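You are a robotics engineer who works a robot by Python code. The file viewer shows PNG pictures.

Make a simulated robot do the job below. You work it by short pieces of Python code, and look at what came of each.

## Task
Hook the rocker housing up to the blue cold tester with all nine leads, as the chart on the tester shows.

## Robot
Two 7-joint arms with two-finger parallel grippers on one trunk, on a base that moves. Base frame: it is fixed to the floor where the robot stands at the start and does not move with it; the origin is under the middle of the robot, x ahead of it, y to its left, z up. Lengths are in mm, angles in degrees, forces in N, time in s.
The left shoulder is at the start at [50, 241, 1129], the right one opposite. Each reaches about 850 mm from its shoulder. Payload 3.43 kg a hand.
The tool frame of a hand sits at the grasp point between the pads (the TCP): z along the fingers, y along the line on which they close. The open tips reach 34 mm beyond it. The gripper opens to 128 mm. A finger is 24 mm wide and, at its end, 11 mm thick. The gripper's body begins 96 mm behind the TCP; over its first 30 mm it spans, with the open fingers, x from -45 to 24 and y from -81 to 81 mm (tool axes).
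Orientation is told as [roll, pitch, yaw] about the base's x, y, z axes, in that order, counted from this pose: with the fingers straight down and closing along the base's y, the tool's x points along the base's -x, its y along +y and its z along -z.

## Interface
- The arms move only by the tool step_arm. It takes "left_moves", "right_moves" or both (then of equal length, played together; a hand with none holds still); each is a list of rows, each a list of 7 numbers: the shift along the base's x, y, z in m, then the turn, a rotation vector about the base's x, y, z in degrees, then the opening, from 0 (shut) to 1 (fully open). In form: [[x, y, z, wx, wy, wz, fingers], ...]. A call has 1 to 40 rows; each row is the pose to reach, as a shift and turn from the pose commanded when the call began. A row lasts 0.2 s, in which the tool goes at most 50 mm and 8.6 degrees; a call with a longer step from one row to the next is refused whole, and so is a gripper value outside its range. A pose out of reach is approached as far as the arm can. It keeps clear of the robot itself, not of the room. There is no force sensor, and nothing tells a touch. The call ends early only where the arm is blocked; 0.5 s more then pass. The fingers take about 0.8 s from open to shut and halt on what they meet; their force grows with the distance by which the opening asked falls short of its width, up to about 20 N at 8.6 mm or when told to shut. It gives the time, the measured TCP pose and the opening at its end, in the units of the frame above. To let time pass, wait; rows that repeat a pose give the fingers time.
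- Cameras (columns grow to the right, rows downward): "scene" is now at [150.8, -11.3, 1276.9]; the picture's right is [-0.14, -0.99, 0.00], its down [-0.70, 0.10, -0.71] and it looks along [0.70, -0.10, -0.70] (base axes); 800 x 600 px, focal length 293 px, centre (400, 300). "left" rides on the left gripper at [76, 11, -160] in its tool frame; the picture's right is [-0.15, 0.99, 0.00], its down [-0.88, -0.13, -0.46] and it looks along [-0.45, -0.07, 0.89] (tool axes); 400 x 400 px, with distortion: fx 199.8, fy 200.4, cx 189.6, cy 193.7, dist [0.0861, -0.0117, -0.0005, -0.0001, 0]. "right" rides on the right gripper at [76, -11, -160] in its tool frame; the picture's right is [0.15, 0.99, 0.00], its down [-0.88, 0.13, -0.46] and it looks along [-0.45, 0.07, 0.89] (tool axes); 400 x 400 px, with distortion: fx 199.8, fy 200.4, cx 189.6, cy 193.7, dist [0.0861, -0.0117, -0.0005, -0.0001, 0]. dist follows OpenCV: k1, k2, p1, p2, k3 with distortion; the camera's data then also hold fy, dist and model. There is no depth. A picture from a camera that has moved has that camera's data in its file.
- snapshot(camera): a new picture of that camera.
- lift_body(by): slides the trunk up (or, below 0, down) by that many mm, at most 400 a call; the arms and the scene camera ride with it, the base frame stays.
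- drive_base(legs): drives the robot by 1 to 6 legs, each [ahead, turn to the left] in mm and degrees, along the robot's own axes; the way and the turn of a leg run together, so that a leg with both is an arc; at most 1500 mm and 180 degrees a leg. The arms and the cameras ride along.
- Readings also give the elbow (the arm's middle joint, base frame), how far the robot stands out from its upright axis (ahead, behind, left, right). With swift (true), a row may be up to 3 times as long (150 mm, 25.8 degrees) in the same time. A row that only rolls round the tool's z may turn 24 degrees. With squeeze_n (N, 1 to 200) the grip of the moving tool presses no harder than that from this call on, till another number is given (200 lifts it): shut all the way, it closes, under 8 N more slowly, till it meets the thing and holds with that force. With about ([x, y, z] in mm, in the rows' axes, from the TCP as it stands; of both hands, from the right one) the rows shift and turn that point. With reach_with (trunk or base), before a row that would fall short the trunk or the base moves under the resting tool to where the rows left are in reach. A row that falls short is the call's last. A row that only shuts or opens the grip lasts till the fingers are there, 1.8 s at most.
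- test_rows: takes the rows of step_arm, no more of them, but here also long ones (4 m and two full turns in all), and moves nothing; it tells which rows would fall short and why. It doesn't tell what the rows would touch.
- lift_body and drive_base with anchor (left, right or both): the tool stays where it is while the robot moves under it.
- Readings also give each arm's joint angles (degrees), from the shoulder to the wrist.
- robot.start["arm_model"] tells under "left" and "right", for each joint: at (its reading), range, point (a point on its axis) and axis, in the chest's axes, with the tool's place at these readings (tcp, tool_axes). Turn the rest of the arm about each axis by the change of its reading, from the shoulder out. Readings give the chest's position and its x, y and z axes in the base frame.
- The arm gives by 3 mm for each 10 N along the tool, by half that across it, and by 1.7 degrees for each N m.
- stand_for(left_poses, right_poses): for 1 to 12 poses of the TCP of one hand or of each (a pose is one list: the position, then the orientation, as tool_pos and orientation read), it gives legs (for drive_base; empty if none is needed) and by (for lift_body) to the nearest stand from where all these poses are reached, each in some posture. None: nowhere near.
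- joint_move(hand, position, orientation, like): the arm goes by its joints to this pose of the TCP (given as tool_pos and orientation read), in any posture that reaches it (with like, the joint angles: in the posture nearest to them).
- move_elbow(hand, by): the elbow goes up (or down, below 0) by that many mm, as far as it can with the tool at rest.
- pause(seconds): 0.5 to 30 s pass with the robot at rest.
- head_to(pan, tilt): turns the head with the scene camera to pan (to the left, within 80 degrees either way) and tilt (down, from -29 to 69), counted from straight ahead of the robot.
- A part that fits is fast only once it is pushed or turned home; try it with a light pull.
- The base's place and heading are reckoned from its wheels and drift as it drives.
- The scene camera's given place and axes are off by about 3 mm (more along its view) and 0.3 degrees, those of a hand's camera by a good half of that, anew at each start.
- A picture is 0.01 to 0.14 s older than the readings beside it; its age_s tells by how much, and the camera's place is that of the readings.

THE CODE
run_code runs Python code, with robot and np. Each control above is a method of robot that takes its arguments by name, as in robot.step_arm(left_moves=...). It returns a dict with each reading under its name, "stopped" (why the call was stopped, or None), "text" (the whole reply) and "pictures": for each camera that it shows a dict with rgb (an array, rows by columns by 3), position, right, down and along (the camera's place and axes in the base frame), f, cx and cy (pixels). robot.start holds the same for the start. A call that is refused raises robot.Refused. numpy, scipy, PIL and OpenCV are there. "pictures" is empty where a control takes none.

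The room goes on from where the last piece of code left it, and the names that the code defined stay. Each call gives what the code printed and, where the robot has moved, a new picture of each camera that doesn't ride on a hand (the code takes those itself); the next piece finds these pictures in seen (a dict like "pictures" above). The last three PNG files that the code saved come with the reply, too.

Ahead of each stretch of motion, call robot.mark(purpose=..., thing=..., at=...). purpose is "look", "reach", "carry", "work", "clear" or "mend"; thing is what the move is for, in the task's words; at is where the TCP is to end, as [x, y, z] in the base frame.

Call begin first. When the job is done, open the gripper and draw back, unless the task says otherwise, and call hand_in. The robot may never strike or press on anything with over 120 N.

Request:
begin()

```text
The code runs in /workdir/runs/start0.
t: 0.0
left_tool_pos: [335.5, 160.7, 1098.4]
left_orientation: [0.0, 0.0, 0.0]
left_grip_width: 128.2
left_joint angles: [120.9, 43.3, -84.3, 115.1, 122.5, -103.6, 77.0]
left_elbow: [253.2, 437.0, 1255.2]
right_tool_pos: [281.3, -118.0, 1057.6]
right_orientation: [0.1, 0.1, -0.1]
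right_grip_width: 128.3
right_joint angles: [107.3, 35.9, -70.9, 126.7, -60.5, 103.7, -83.1]
right_elbow: [299.1, -405.5, 1215.2]
trunk travel left (down, up): [-300.0, 101.0]
robot x, y, heading: [-1.0, 0.5, -0.2]
stands out: [381.0, 280.0, 500.0, 474.0]
chest position: [-0.4, -1.0, 1128.2]
chest axes: [[1.0, 0.0, 0.0], [0.0, 1.0, 0.0], [0.0, 0.0, 1.0]]
head pan, tilt: [-8.0, 44.7]
at 0 s; pictures: scene
```

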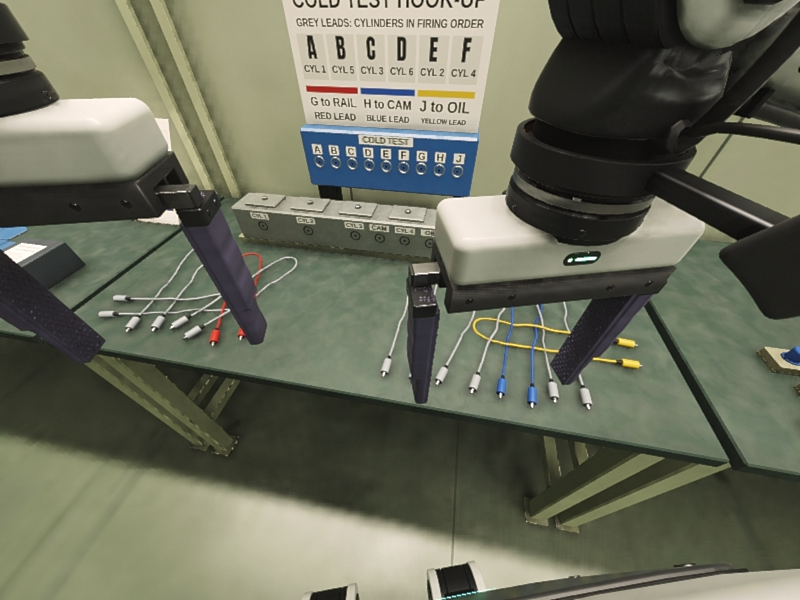

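```python
import numpy as np, json
from PIL import Image
np.set_printoptions(precision=3,suppress=True,linewidth=160)
s=robot.start
for k,v in s.items():
    if k not in('pictures',): print(k, v)
print({k:(v if k!='rgb' else v.shape) for k,v in s['pictures']['scene'].items()})
for c in ['left','right']:
    r=robot.snapshot(camera=c)
    p=r['pictures'][c]
    print({k:(v if k!='rgb' else v.shape) for k,v in p.items()})
    Image.fromarray(p['rgb']).resize((1000,1000),Image.LANCZOS).save(c+'.png')
Image.fromarray(s['pictures']['scene']['rgb']).resize((1600,1200),Image.LANCZOS).save('sc.png')
print([m for m in dir(robot) if not m.startswith('_')])
```

```text
stopped None
text t: 0.0
left_tool_pos: [335.5, 160.7, 1098.4]
left_orientation: [0.0, 0.0, 0.0]
left_grip_width: 128.2
left_joint angles: [120.9, 43.3, -84.3, 115.1, 122.5, -103.6, 77.0]
left_elbow: [253.2, 437.0, 1255.2]
right_tool_pos: [281.3, -118.0, 1057.6]
right_orientation: [0.1, 0.1, -0.1]
right_grip_width: 128.3
right_joint angles: [107.3, 35.9, -70.9, 126.7, -60.5, 103.7, -83.1]
right_elbow: [299.1, -405.5, 1215.2]
trunk travel left (down, up): [-300.0, 101.0]
robot x, y, heading: [-1.0, 0.5, -0.2]
stands out: [381.0, 280.0, 500.0, 474.0]
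chest position: [-0.4, -1.0, 1128.2]
chest axes: [[1.0, 0.0, 0.0], [0.0, 1.0, 0.0], [0.0, 0.0, 1.0]]
head pan, tilt: [-8.0, 44.7]
t 0.0
left_tool_pos [335.5, 160.7, 1098.4]
left_orientation [0.0, 0.0, 0.0]
left_grip_width 128.2
left_joint angles [120.9, 43.3, -84.3, 115.1, 122.5, -103.6, 77.0]
left_elbow [253.2, 437.0, 1255.2]
right_tool_pos [281.3, -118.0, 1057.6]
right_orientation [0.1, 0.1, -0.1]
right_grip_width 128.3
right_joint angles [107.3, 35.9, -70.9, 126.7, -60.5, 103.7, -83.1]
right_elbow [299.1, -405.5, 1215.2]
trunk travel left (down, up) [-300.0, 101.0]
robot x, y, heading [-1.0, 0.5, -0.2]
stands out [381.0, 280.0, 500.0, 474.0]
chest position [-0.4, -1.0, 1128.2]
chest axes [[1.0, 0.0, 0.0], [0.0, 1.0, 0.0], [0.0, 0.0, 1.0]]
head pan, tilt [-8.0, 44.7]
arm_model {'left': {'at': [120.87, 43.26, -84.3, 115.09, 122.55, -103.62, 76.98], 'range': [[-66.0, 170.0], [-23.0, 147.0], [-147.0, 147.0], [2.0, 144.0], [-164.0, 164.0], [-115.0, 115.0], [-172.0, 172.0]], 'point': [[50.0, 176.8, 0.0], [50.0, 241.2, 0.0], [108.1, 304.9, 34.7], [254.5, 439.1, 124.5], [291.3, 354.5, 157.6], [336.0, 161.3, 205.7], [336.0, 161.3, 150.7]], 'axis': [[0.0, -1.0, 0.0], [-0.5131, 0.0, 0.8583], [-0.625, -0.6854, -0.3736], [0.5689, -0.0723, -0.8192], [-0.219, 0.9468, -0.2356], [-0.9743, -0.2254, 0.0], [-0.0001, 0.0002, 1.0]], 'slides': [False, False, False, False, False, False, False], 'tcp': [336.0, 161.3, -30.3], 'tool_axes': [[-1.0, -0.0001, -0.0001], [-0.0001, 1.0, -0.0002], [0.0001, -0.0002, -1.0]]}, 'right': {'at': [107.26, 35.88, -70.89, 126.68, -60.47, 103.75, -83.1], 'range': [[-66.0, 170.0], [-23.0, 147.0], [-147.0, 147.0], [2.0, 144.0], [-164.0, 164.0], [-115.0, 115.0], [-172.0, 172.0]], 'point': [[50.0, -176.7, 0.0], [50.0, -241.1, 0.0], [122.0, -295.7, 22.4], [298.5, -407.5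, 84.1], [304.9, -315.2, 116.5], [281.3, -118.6, 165.3], [281.2, -118.5, 110.3]], 'axis': [[0.0, -1.0, 0.0], [0.2967, 0.0, -0.955], [0.7738, -0.5861, 0.2404], [-0.4636, -0.2653, 0.8454], [-0.116, 0.9641, 0.2389], [-0.9928, -0.1197, 0.001], [-0.0011, 0.0012, -1.0]], 'slides': [False, False, False, False, False, False, False], 'tcp': [281.0, -118.3, -70.7], 'tool_axes': [[-1.0, 0.0004, 0.0011], [0.0004, 1.0, 0.0012], [-0.0011, 0.0012, -1.0]]}}
{'position': array([ 150.8,  -11.3, 1276.9]), 'right': array([-0.139, -0.99 ,  0.   ]), 'down': array([-0.696,  0.098, -0.711]), 'along': array([ 0.704, -0.099, -0.703]), 'f': 293.3, 'cx': 400.0, 'cy': 300.0, 'age_s': 0.04, 'rgb': (600, 800, 3)}
{'position': array([ 261. ,  172.4, 1257.1]), 'right': array([ 0.146,  0.989, -0.002]), 'down': array([ 0.881, -0.13 ,  0.454]), 'along': array([ 0.449, -0.068, -0.891]), 'f': 199.8, 'cx': 189.6, 'cy': 193.7, 'fy': 200.4, 'dist': array([ 0.086, -0.012, -0.001, -0.   ,  0.   ]), 'model': 'radial', 'age_s': 0.042, 'rgb': (400, 400, 3)}
{'position': array([ 205.5, -130.7, 1218.5]), 'right': array([-0.146,  0.989,  0.002]), 'down': array([0.882, 0.129, 0.454]), 'along': array([ 0.449,  0.068, -0.891]), 'f': 199.8, 'cx': 189.6, 'cy': 193.7, 'fy': 200.4, 'dist': array([ 0.086, -0.012, -0.001, -0.   ,  0.   ]), 'model': 'radial', 'age_s': 0.015, 'rgb': (400, 400, 3)}
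['Refused', 'start']
at 0 s; pictures: left.png, right.png, sc.png
```

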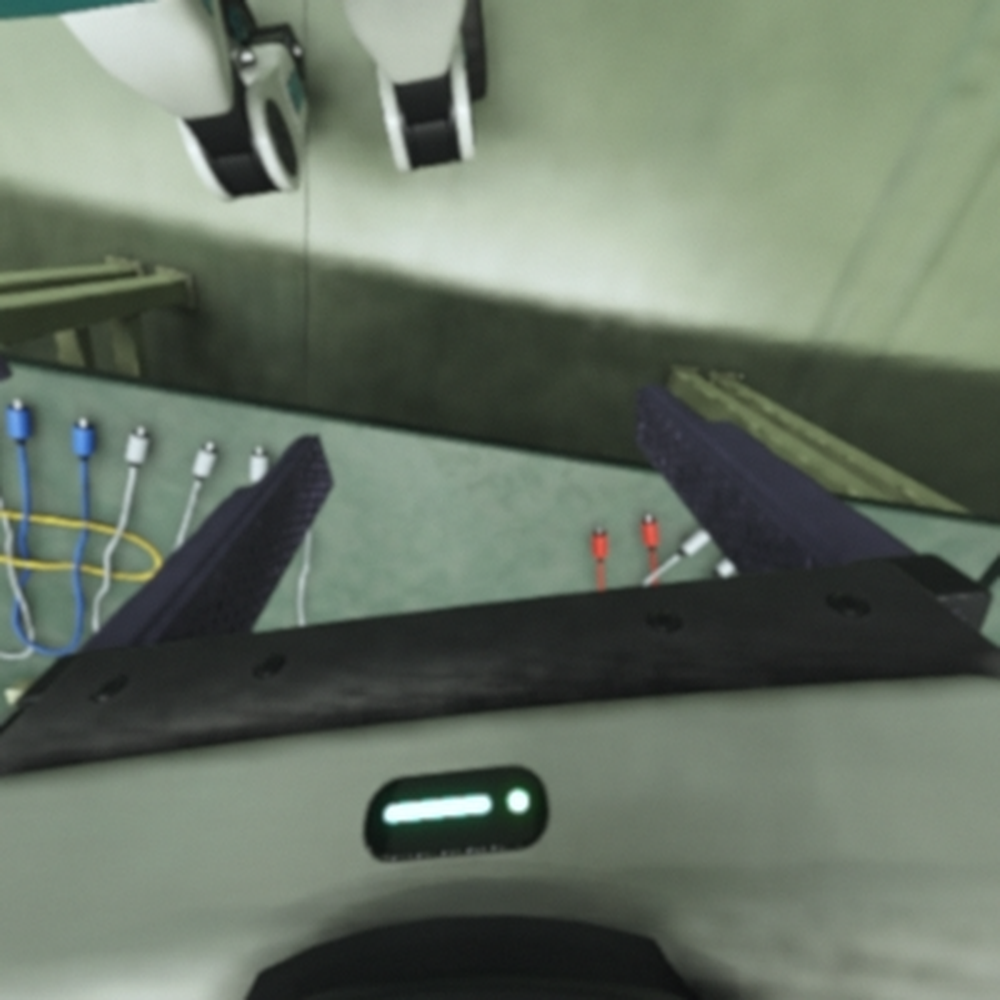

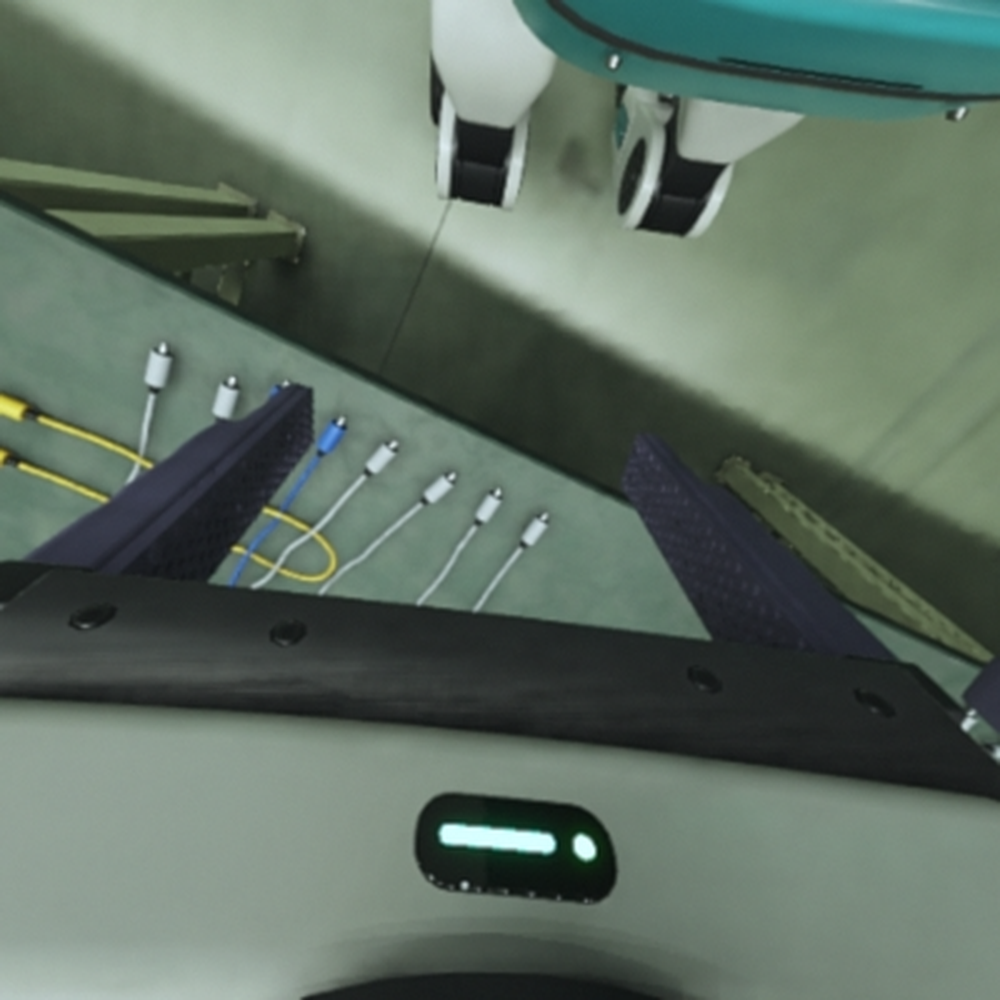

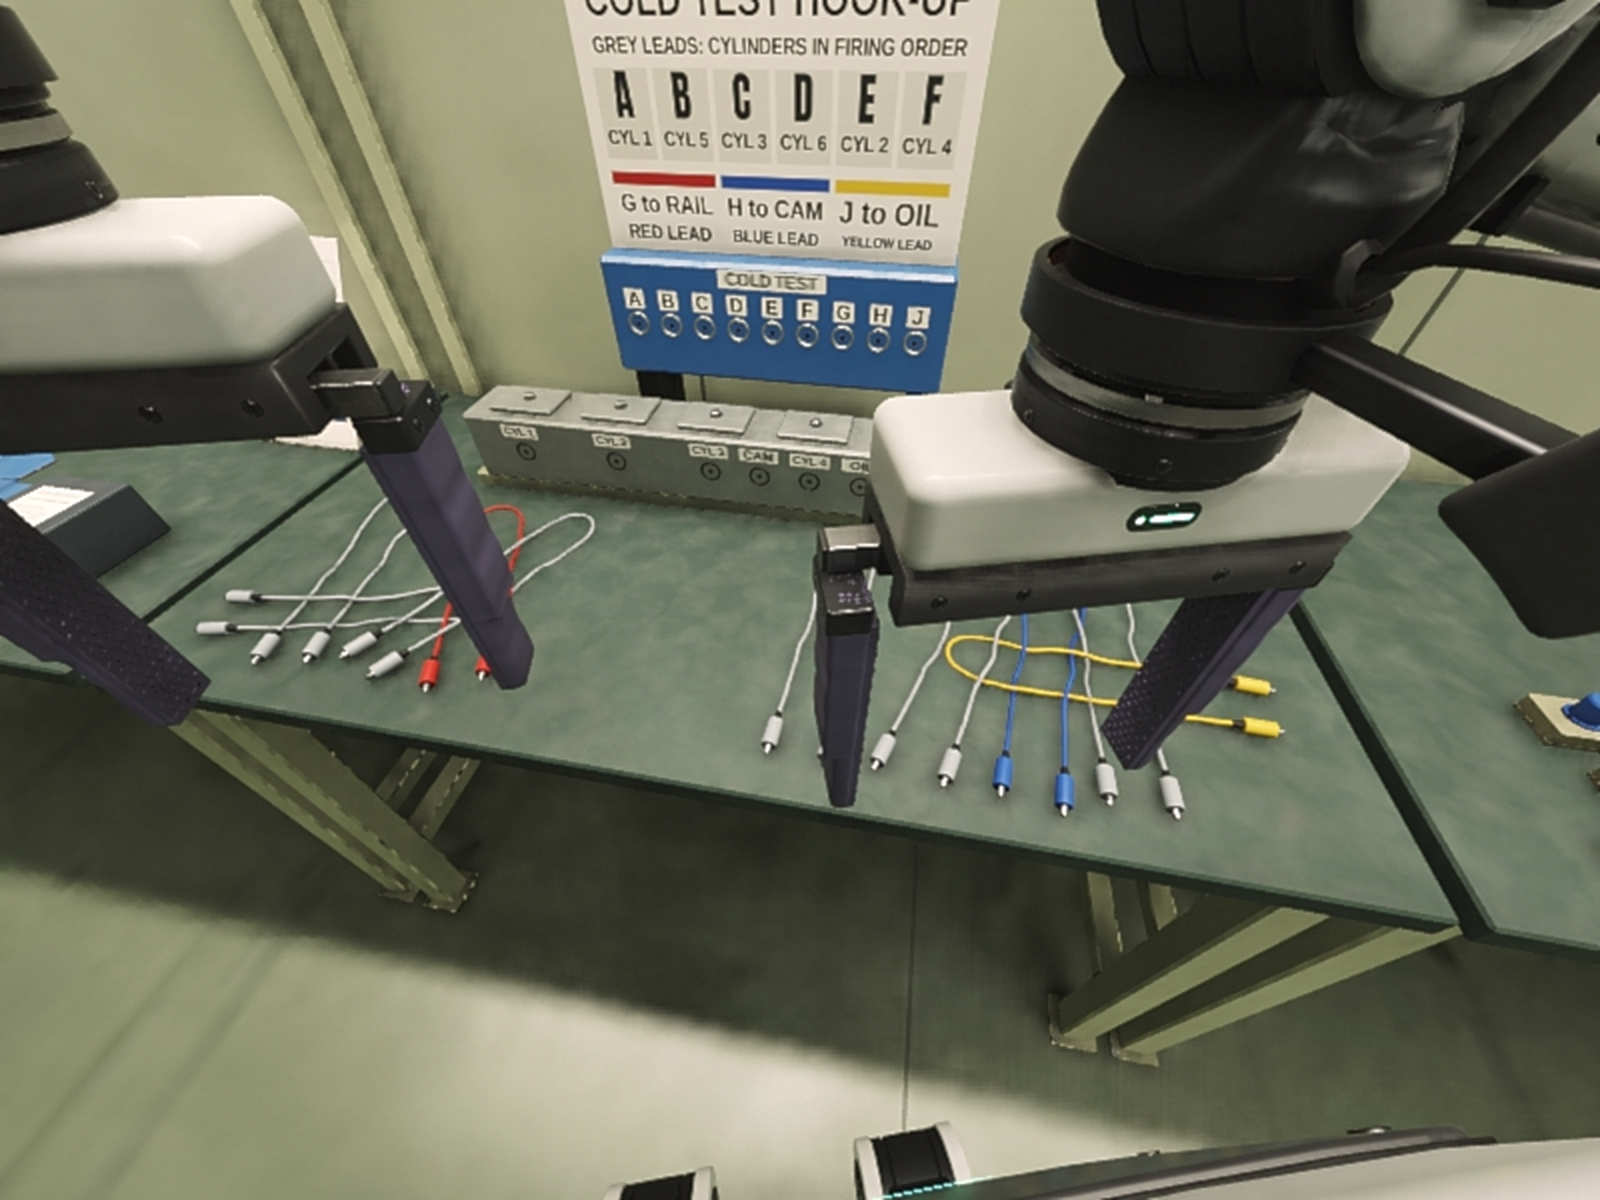

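```python
import cv2
from scipy.spatial.transform import Rotation as Rot
from PIL import ImageDraw
def snap(c):
    return robot.snapshot(camera=c)['pictures'][c]
def ray(p,u,v):
    if 'dist' in p and p.get('dist') is not None:
        K=np.array([[p['f'],0,p['cx']],[0,p.get('fy',p['f']),p['cy']],[0,0,1.]])
        xy=cv2.undistortPointsIter(np.array([[[u,v]]],float),K,np.array(p['dist'],float),None,None,(3,50,1e-9))[0,0]
    else:
        xy=np.array([(u-p['cx'])/p['f'],(v-p['cy'])/p['f']])
    d=np.array(p['along'])+xy[0]*np.array(p['right'])+xy[1]*np.array(p['down'])
    return np.array(p['position'],float),d/np.linalg.norm(d)
def proj(p,X):
    X=np.atleast_2d(np.array(X,float))-np.array(p['position'])
    z=X@p['along']; x=X@p['right']/z; y=X@p['down']/z
    if 'dist' in p and p.get('dist') is not None:
        k1,k2,p1,p2,k3=p['dist']; r2=x*x+y*y; f=1+k1*r2+k2*r2**2+k3*r2**3
        x,y=x*f+2*p1*x*y+p2*(r2+2*x*x), y*f+p1*(r2+2*y*y)+2*p2*x*y
    o=np.stack([p['cx']+p['f']*x,p['cy']+p.get('fy',p['f'])*y],1)
    return o[0] if len(o)==1 else o
def tri(obs):
    A=np.zeros((3,3));b=np.zeros(3)
    for p,u,v in obs:
        o,d=ray(p,u,v);M=np.eye(3)-np.outer(d,d);A+=M;b+=M@o
    X=np.linalg.solve(A,b)
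    return X,[np.round(proj(p,X)-[u,v],1) for p,u,v in obs]
def onplane(p,u,v,n,c):
    o,d=ray(p,u,v);n=np.array(n,float);t=(c-n@o)/(n@d);return o+t*d
def onz(p,u,v,z): return onplane(p,u,v,[0,0,1],z)
def crop(p,box,sc,name,pts=None,grid=True):
    im=Image.fromarray(p['rgb']).crop(box); im=im.resize((int(im.width*sc),int(im.height*sc)),Image.BICUBIC)
    d=ImageDraw.Draw(im)
    if grid:
        st=10 if sc>=6 else 20 if sc>=3 else 50
        for u in range((box[0]//st+1)*st,box[2],st):
            x=(u+.5-box[0])*sc; d.line([x,0,x,8],fill=(255,255,0)); d.text((x+2,8),str(u),fill=(255,255,0))
        for v in range((box[1]//st+1)*st,box[3],st):
            y=(v+.5-box[1])*sc; d.line([0,y,8,y],fill=(255,255,0)); d.text((10,y-5),str(v),fill=(255,255,0))
    if pts is not None:
        for u,v in np.atleast_2d(pts):
            x=(u+.5-box[0])*sc;y=(v+.5-box[1])*sc
            d.line([x-5,y,x+5,y],fill=(255,0,255));d.line([x,y-5,x,y+5],fill=(255,0,255))
    if name: im.save(name)
    return im
S0=s['pictures']['scene'];L0=snap('left');R0=snap('right')
print(tri([(S0,1001/2-.5,773/2-.5),(L0,84/2.5-.5,439/2.5-.5),(R0,333/2.5-.5,437/2.5-.5)]))
print(tri([(S0,949/2-.5,764/2-.5),(L0,137/2.5-.5,449/2.5-.5),(R0,381/2.5-.5,459/2.5-.5)]))
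print(tri([(S0,883/2-.5,747/2-.5),(L0,204/2.5-.5,463/2.5-.5),(R0,440/2.5-.5,489/2.5-.5)]))
print(tri([(S0,772/2-.5,730/2-.5),(R0,535/2.5-.5,531/2.5-.5)]))
print(tri([(S0,429/2-.5,671/2-.5),(L0,651/2.5-.5,533/2.5-.5)]))
crop(S0,(220,110,490,270),5,'a.png')
crop(S0,(80,230,320,370),6,'b.png')
crop(S0,(370,280,670,430),5,'c.png')
```

```text
(array([ 394.835, -233.853,  783.008]), [array([1. , 0.4]), array([0.2, 0.2]), array([0.5, 0.3])])
(array([ 410.428, -189.024,  783.951]), [array([1. , 0.2]), array([ 0.3, -0.2]), array([0.4, 0.4])])
(array([ 433.132, -130.496,  787.368]), [array([0.6, 0.9]), array([0.1, 0.1]), array([0.2, 0.7])])
(array([471.846, -28.031, 779.072]), [array([0.2, 0.9]), array([0. , 0.6])])
(array([573.116, 312.486, 805.423]), [array([-0.5,  0.8]), array([-0.2,  0.6])])
at 0 s; pictures: a.png, b.png, c.png
```

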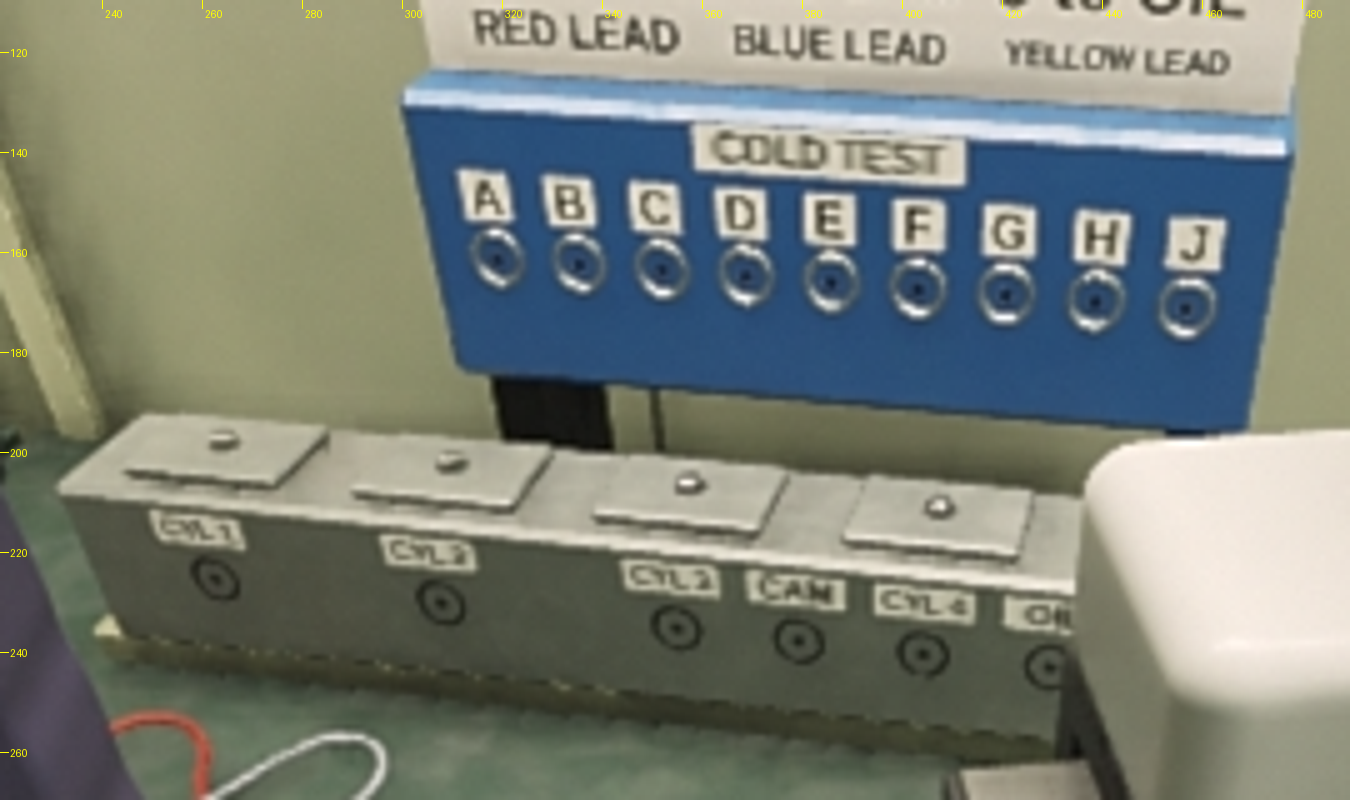

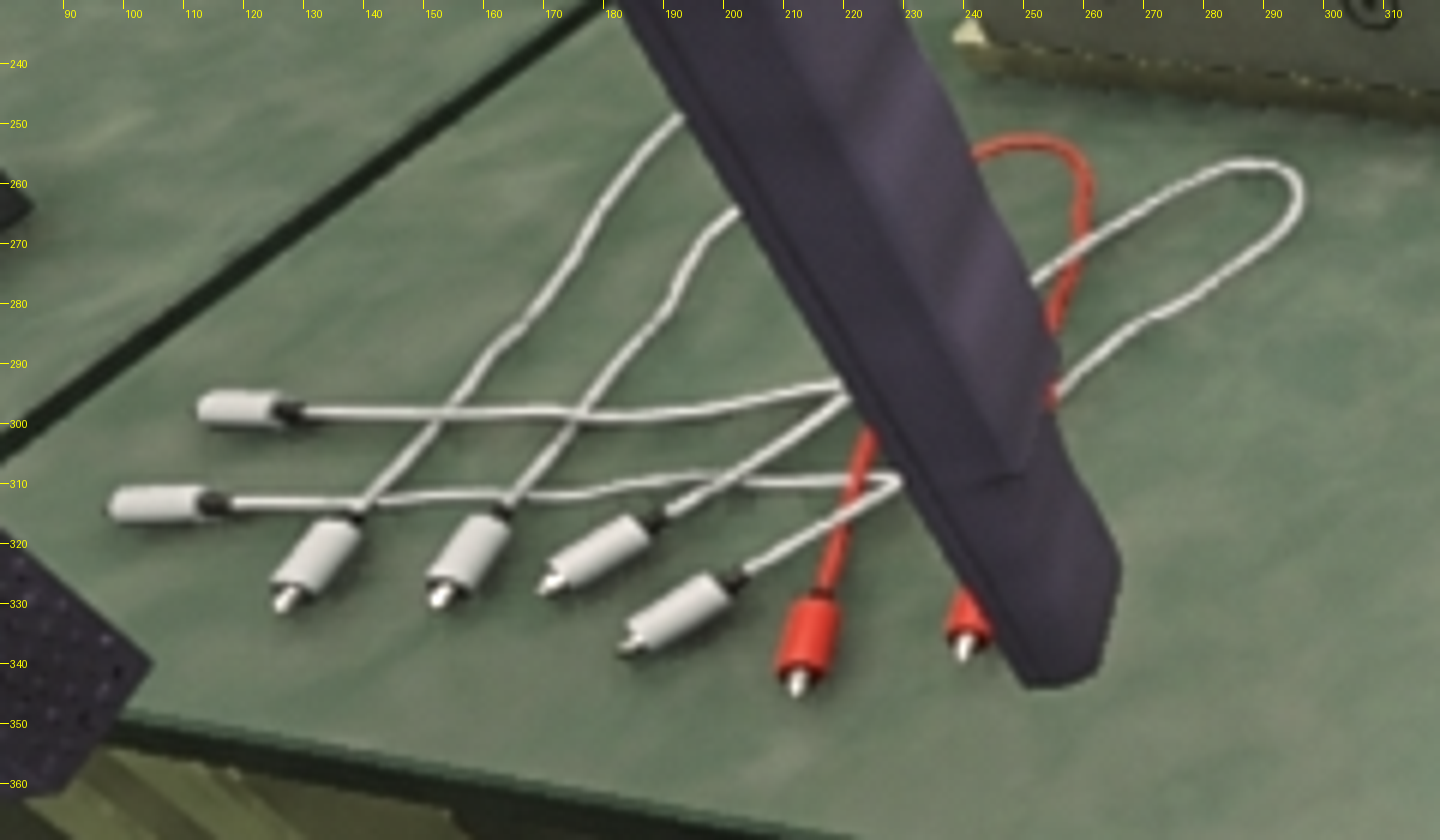

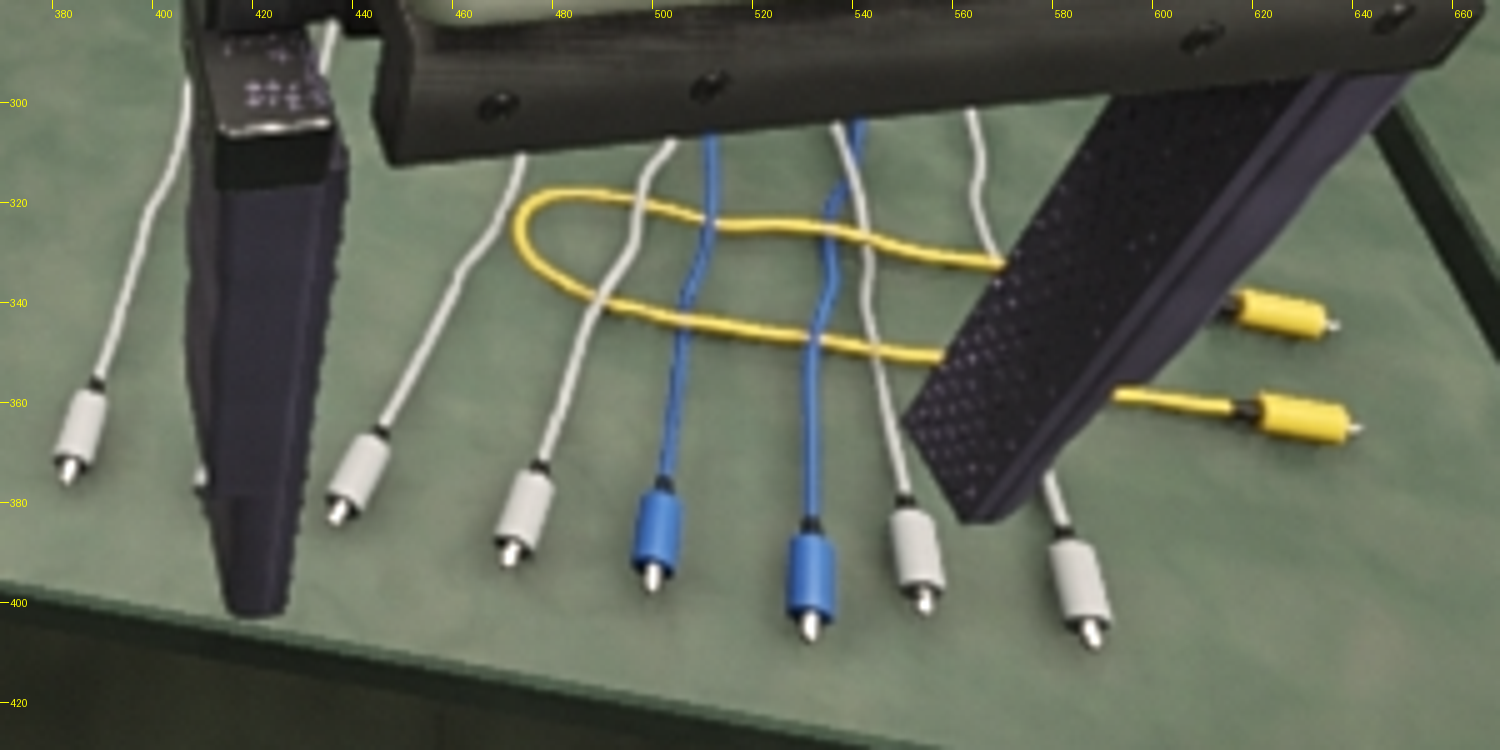

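```python
for n,(u,v) in dict(edgeL=(100,350),edgeM=(400,399),edgeR=(728,463),hbL=(239,237),hbR=(420,261),backL=(240,197),backR=(790,243)).items():
    print(n,onz(S0,u,v,775))
def topdown(p,z,x0,x1,y0,y1,sc=1.0,name=None):
    xs=np.arange(x1,x0,-1/sc);ys=np.arange(y1,y0,-1/sc)
    Y,X=np.meshgrid(ys,xs);P=np.stack([X.ravel(),Y.ravel(),np.full(X.size,z)],1)
    uv=proj(p,P).reshape(*X.shape,2).astype(np.float32)
    im=Image.fromarray(cv2.remap(p['rgb'],uv[...,0],uv[...,1],cv2.INTER_CUBIC))
    d=ImageDraw.Draw(im);st=100 if sc<2 else 50 if sc<5 else 10
    for x in range(int(np.ceil(x0/st))*st,int(x1),st):
        r=(x1-x)*sc;d.line([0,r,10,r],fill=(255,255,0));d.text((12,r-5),str(x),fill=(255,255,0))
    for y in range(int(np.ceil(y0/st))*st,int(y1),st):
        c=(y1-y)*sc;d.line([c,0,c,10],fill=(255,255,0));d.text((c+2,10),str(y),fill=(255,255,0))
    if name: im.save(name)
    return im
topdown(S0,778,100,1300,-800,900,0.9,'a.png');
print(robot.stand_for.__doc__)
```

```text
edgeL [593.801 555.257 775.   ]
edgeM [400.336 -46.397 775.   ]
edgeR [ 224.513 -537.748  775.   ]
hbL [998.724 374.893 775.   ]
hbR [ 799.85  -159.354  775.   ]
backL [1284.601  438.952  775.   ]
backR [  731.953 -1285.827   775.   ]
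None
at 0 s; pictures: a.png
```

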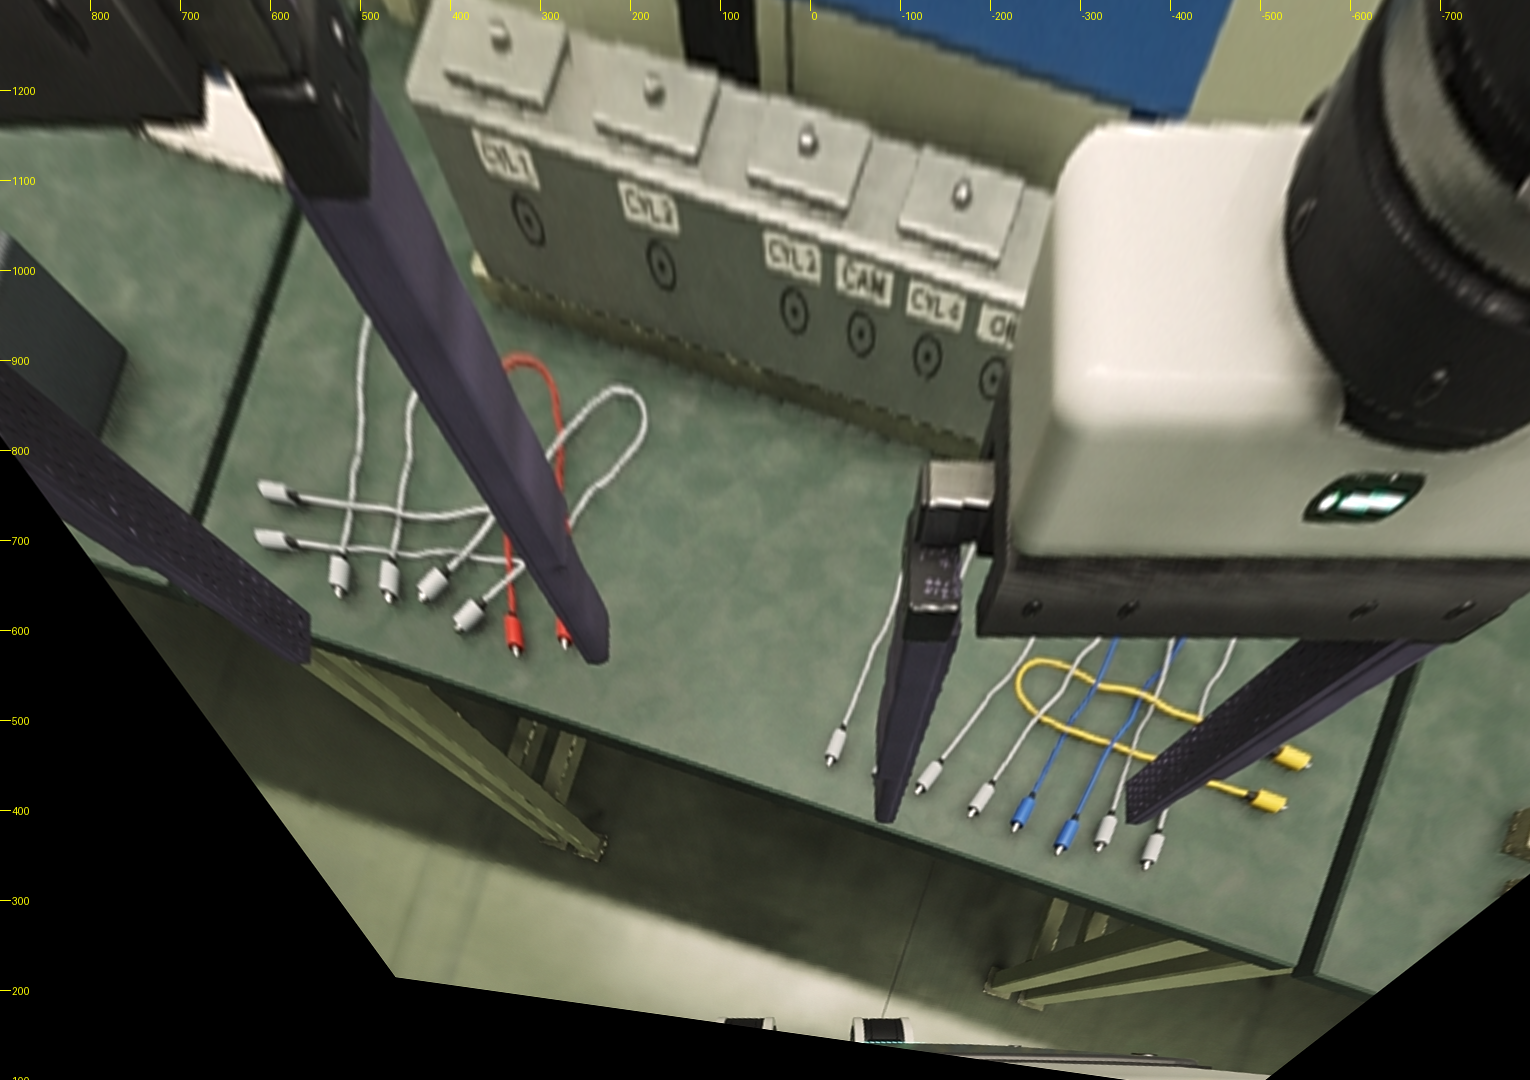

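```python
for (u,v) in [(614,62),(958,113),(790,118),(480,205),(660,232)]:
    o,d=ray(R0,u/2.5-.5,v/2.5-.5)
    print((u,v),[np.round(o+(z-o[2])/d[2]*d) for z in (1050,950,850,775,100)])
print(tri([(R0,478/2.5-.5,203/2.5-.5),(L0,260/2.5-.5,192/2.5-.5)]))
print(tri([(R0,660/2.5-.5,233/2.5-.5),(L0,436/2.5-.5,166/2.5-.5)]))
from scipy.optimize import least_squares
AM=s['arm_model']
def fk(h,q):
    m=AM[h];R=np.eye(3);t=np.zeros(3);pts=[]
    for i in range(7):
        a=np.array(m['axis'][i]);a=a/np.linalg.norm(a);p=np.array(m['point'][i])
        pts.append(R@p+t)
        Ri=Rot.from_rotvec(a*np.radians(q[i]-m['at'][i])).as_matrix()
        t=R@(p-Ri@p)+t;R=R@Ri
    return R@np.array(m['tcp'])+t,R@np.array(m['tool_axes']).T,pts
def ik(h,P,Rm,q0=None,w=0.02):
    m=AM[h];rg=np.array(m['range']);q0=np.array(m['at'] if q0 is None else q0,float)
    q0=np.clip(q0,rg[:,0]+3.1,rg[:,1]-3.1)
    def f(q):
        p,R,_=fk(h,q)
        return np.r_[p-P,Rot.from_matrix(R@Rm.T).as_rotvec()*200,w*(q-q0)]
    r=least_squares(f,q0,bounds=(rg[:,0]+3,rg[:,1]-3))
    return r.x,np.linalg.norm(r.fun[:6])
RD=np.diag([-1.,1,-1])
def Rz(a):return Rot.from_euler('z',a,degrees=True).as_matrix()
def Ry(a):return Rot.from_euler('y',a,degrees=True).as_matrix()
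def Rx(a):return Rot.from_euler('x',a,degrees=True).as_matrix()
def handR(yaw,tilt,roll=0): return Rz(yaw)@Rx(roll)@Ry(-tilt)@RD
# trial in chest frame: stand at n=195,t=220
for tilt in (25,35):
  print('tilt',tilt)
  for h,name,n,t,z,yaw in [('left','A',890,400,990,0),('left','E',890,220,990,0),('left','G',890,130,990,0),('right','B',890,355,990,0),('right','J',890,40,990,0),('left','c1',795,590,835,0),('left','c3',795,290,835,0),('right','cam',795,220,835,0),('right','c6',795,-150,835,0),('left','p',460,500,783,-170),('left','p',460,700,783,-150),('left','p',520,800,783,-250),('right','p',455,120,783,-180),('right','p',455,-250,783,-160),('right','p',540,-370,783,-80)]:
    Rm=handR(yaw,tilt);P=np.array([n-195,t-220,z-1128])-Rm[:,2]*28
    q=np.array(AM[h]['at'])
    for f in np.linspace(0,1,5)[1:]:
        q,e=ik(h,P,handR(yaw*f,tilt),q)
    print(h,name,t,yaw,np.round(q),round(e,1))
```

```text
(614, 62) [array([ 166., -101., 1050.]), array([142., -83., 950.]), array([119., -65., 850.]), array([101., -51., 775.]), array([-58.,  70., 100.])]
(958, 113) [array([ 166.,  -10., 1050.]), array([142.,  61., 950.]), array([119., 133., 850.]), array([101., 186., 775.]), array([-57., 669., 100.])]
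(790, 118) [array([ 171.,  -52., 1050.]), array([151.,  -5., 950.]), array([130.,  42., 850.]), array([115.,  78., 775.]), array([-23., 394., 100.])]
(480, 205) [array([ 200., -130., 1050.]), array([ 198., -129.,  950.]), array([ 195., -129.,  850.]), array([ 192., -128.,  775.]), array([ 172., -124.,  100.])]
(660, 232) [array([ 200.,  -76., 1050.]), array([197., -44., 950.]), array([193., -12., 850.]), array([191.,  12., 775.]), array([169., 230., 100.])]
(array([ 179.997, -129.344,  402.225]), [array([-0.1,  0.2]), array([-0. , -0.2])])
(array([182.787, 127.626, 418.393]), [array([-0.3,  0.7]), array([-0. , -0.8])])
tilt 25
left A 400 0 [ 106.   23. -101.   61.   90.  -73.   39.] 0.0
left E 220 0 [ 105.   -7. -104.   35.   95.  -75.   43.] 0.0
left G 130 0 [100. -20. -90.  22.  80. -75.  43.] 19.8
right B 355 0 [ 100.  -20.  -90.   28. -102.   71. -131.] 39.5
right J 40 0 [ 102.   23.  -93.   61.  -97.   78. -142.] 0.0
left c1 590 0 [  94.   60. -106.   90.   78.  -57.   35.] 0.0
left c3 290 0 [  95.   19. -107.   86.   71.  -66.   73.] 0.0
right cam 220 0 [  91.    8. -102.   77. -111.   71. -105.] 0.0
right c6 -150 0 [  85.   60.  -93.   90. -106.   61. -146.] 0.0
left p 500 -170 [  89.   66. -110.  118.  102.  -84. -121.] 0.0
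left p 700 -150 [ 106.   88. -126.   95.  104.  -91. -145.] 0.0
left p 800 -250 [ 103.   68. -144.  117.   49.  -89. -169.] 123.7
right p 120 -180 [ 66.  33. -83. 114. -87.  96.  81.] 0.0
right p -250 -160 [  83.   83. -102.  110.  -94.   97.    7.] 0.0
right p -370 -80 [  84.   93. -105.  111. -123.   76.  -74.] 0.0
tilt 35
left A 400 0 [ 107.   30. -102.   77.   78.  -66.   51.] 0.0
left E 220 0 [ 107.    1. -105.   57.   83.  -67.   60.] 0.0
left G 130 0 [ 105.  -20. -108.   30.   90.  -68.   53.] 0.0
right B 355 0 [  98.  -20.  -90.   33. -112.   70. -124.] 20.2
right J 40 0 [ 101.   31.  -94.   77. -107.   70. -130.] 0.0
left c1 590 0 [  92.   65. -107.   99.   63.  -48.   46.] 0.0
left c3 290 0 [  93.   22. -107.   95.   54.  -67.   86.] 0.0
right cam 220 0 [  90.   10. -105.   86. -125.   70.  -93.] 0.0
right c6 -150 0 [  83.   66.  -95.   99. -119.   52. -136.] 0.0
left p 500 -170 [  91.   60. -116.  108.  112.  -86. -128.] 0.0
left p 700 -150 [ 111.   77. -140.   83.  117.  -92. -153.] 0.0
left p 800 -250 [ 100.   63. -144.  115.   52.  -94. -169.] 108.0
right p 120 -180 [ 73.  30. -93. 104. -74.  92.  73.] 0.0
right p -250 -160 [  78.   75. -100.  102.  -93.  105.    8.] 0.0
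right p -370 -80 [  88.   90. -113.  116. -135.   81.  -63.] 0.0
at 0 s; pictures: none, as the robot has not moved
```

```python
robot.mark(purpose="reach",thing="leads and cold tester",at=[493,-59,1058])
r=robot.drive_base(legs=[[175,65],[148,-83.5]])
print(r['text'])
```

```text
t: 6.9
left_tool_pos: [635.4, 193.6, 1097.4]
left_orientation: [0.1, 0.0, -18.0]
left_grip_width: 128.2
left_joint angles: [120.8, 43.3, -84.3, 115.1, 122.5, -103.7, 76.9]
left_elbow: [645.9, 482.9, 1251.7]
right_tool_pos: [496.8, -54.8, 1057.9]
right_orientation: [0.0, 0.1, -18.2]
right_grip_width: 128.3
right_joint angles: [107.2, 35.9, -70.8, 126.7, -60.5, 103.8, -83.0]
right_elbow: [421.9, -335.7, 1213.6]
trunk travel left (down, up): [-300.0, 101.0]
robot x, y, heading: [268.1, 142.9, -18.0]
stands out: [381.0, 280.0, 500.0, 474.0]
chest position: [266.7, 145.5, 1129.3]
chest axes: [[0.9503, -0.3114, 0.0002], [0.3114, 0.9503, 0.0], [-0.0002, 0.0, 1.0]]
head pan, tilt: [-8.0, 44.7]
at 7 s; pictures: scene
```

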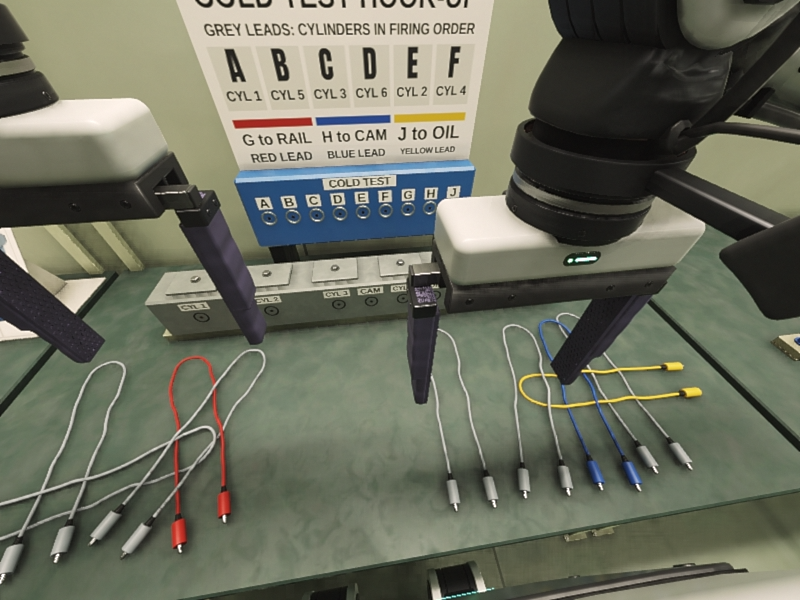

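```python
S1=snap('scene');L1=snap('left');R1=snap('right')
crop(S1,(130,150,490,350),4,'a.png')
topdown(S1,778,250,1050,-650,750,1.1,'b.png')
im=Image.new('RGB',(1600,800));im.paste(Image.fromarray(L1['rgb']).resize((800,800),Image.BICUBIC),(0,0));im.paste(Image.fromarray(R1['rgb']).resize((800,800),Image.BICUBIC),(800,0));im.save('c.png')
```

```text
at 7 s; pictures: a.png, b.png, c.png
```

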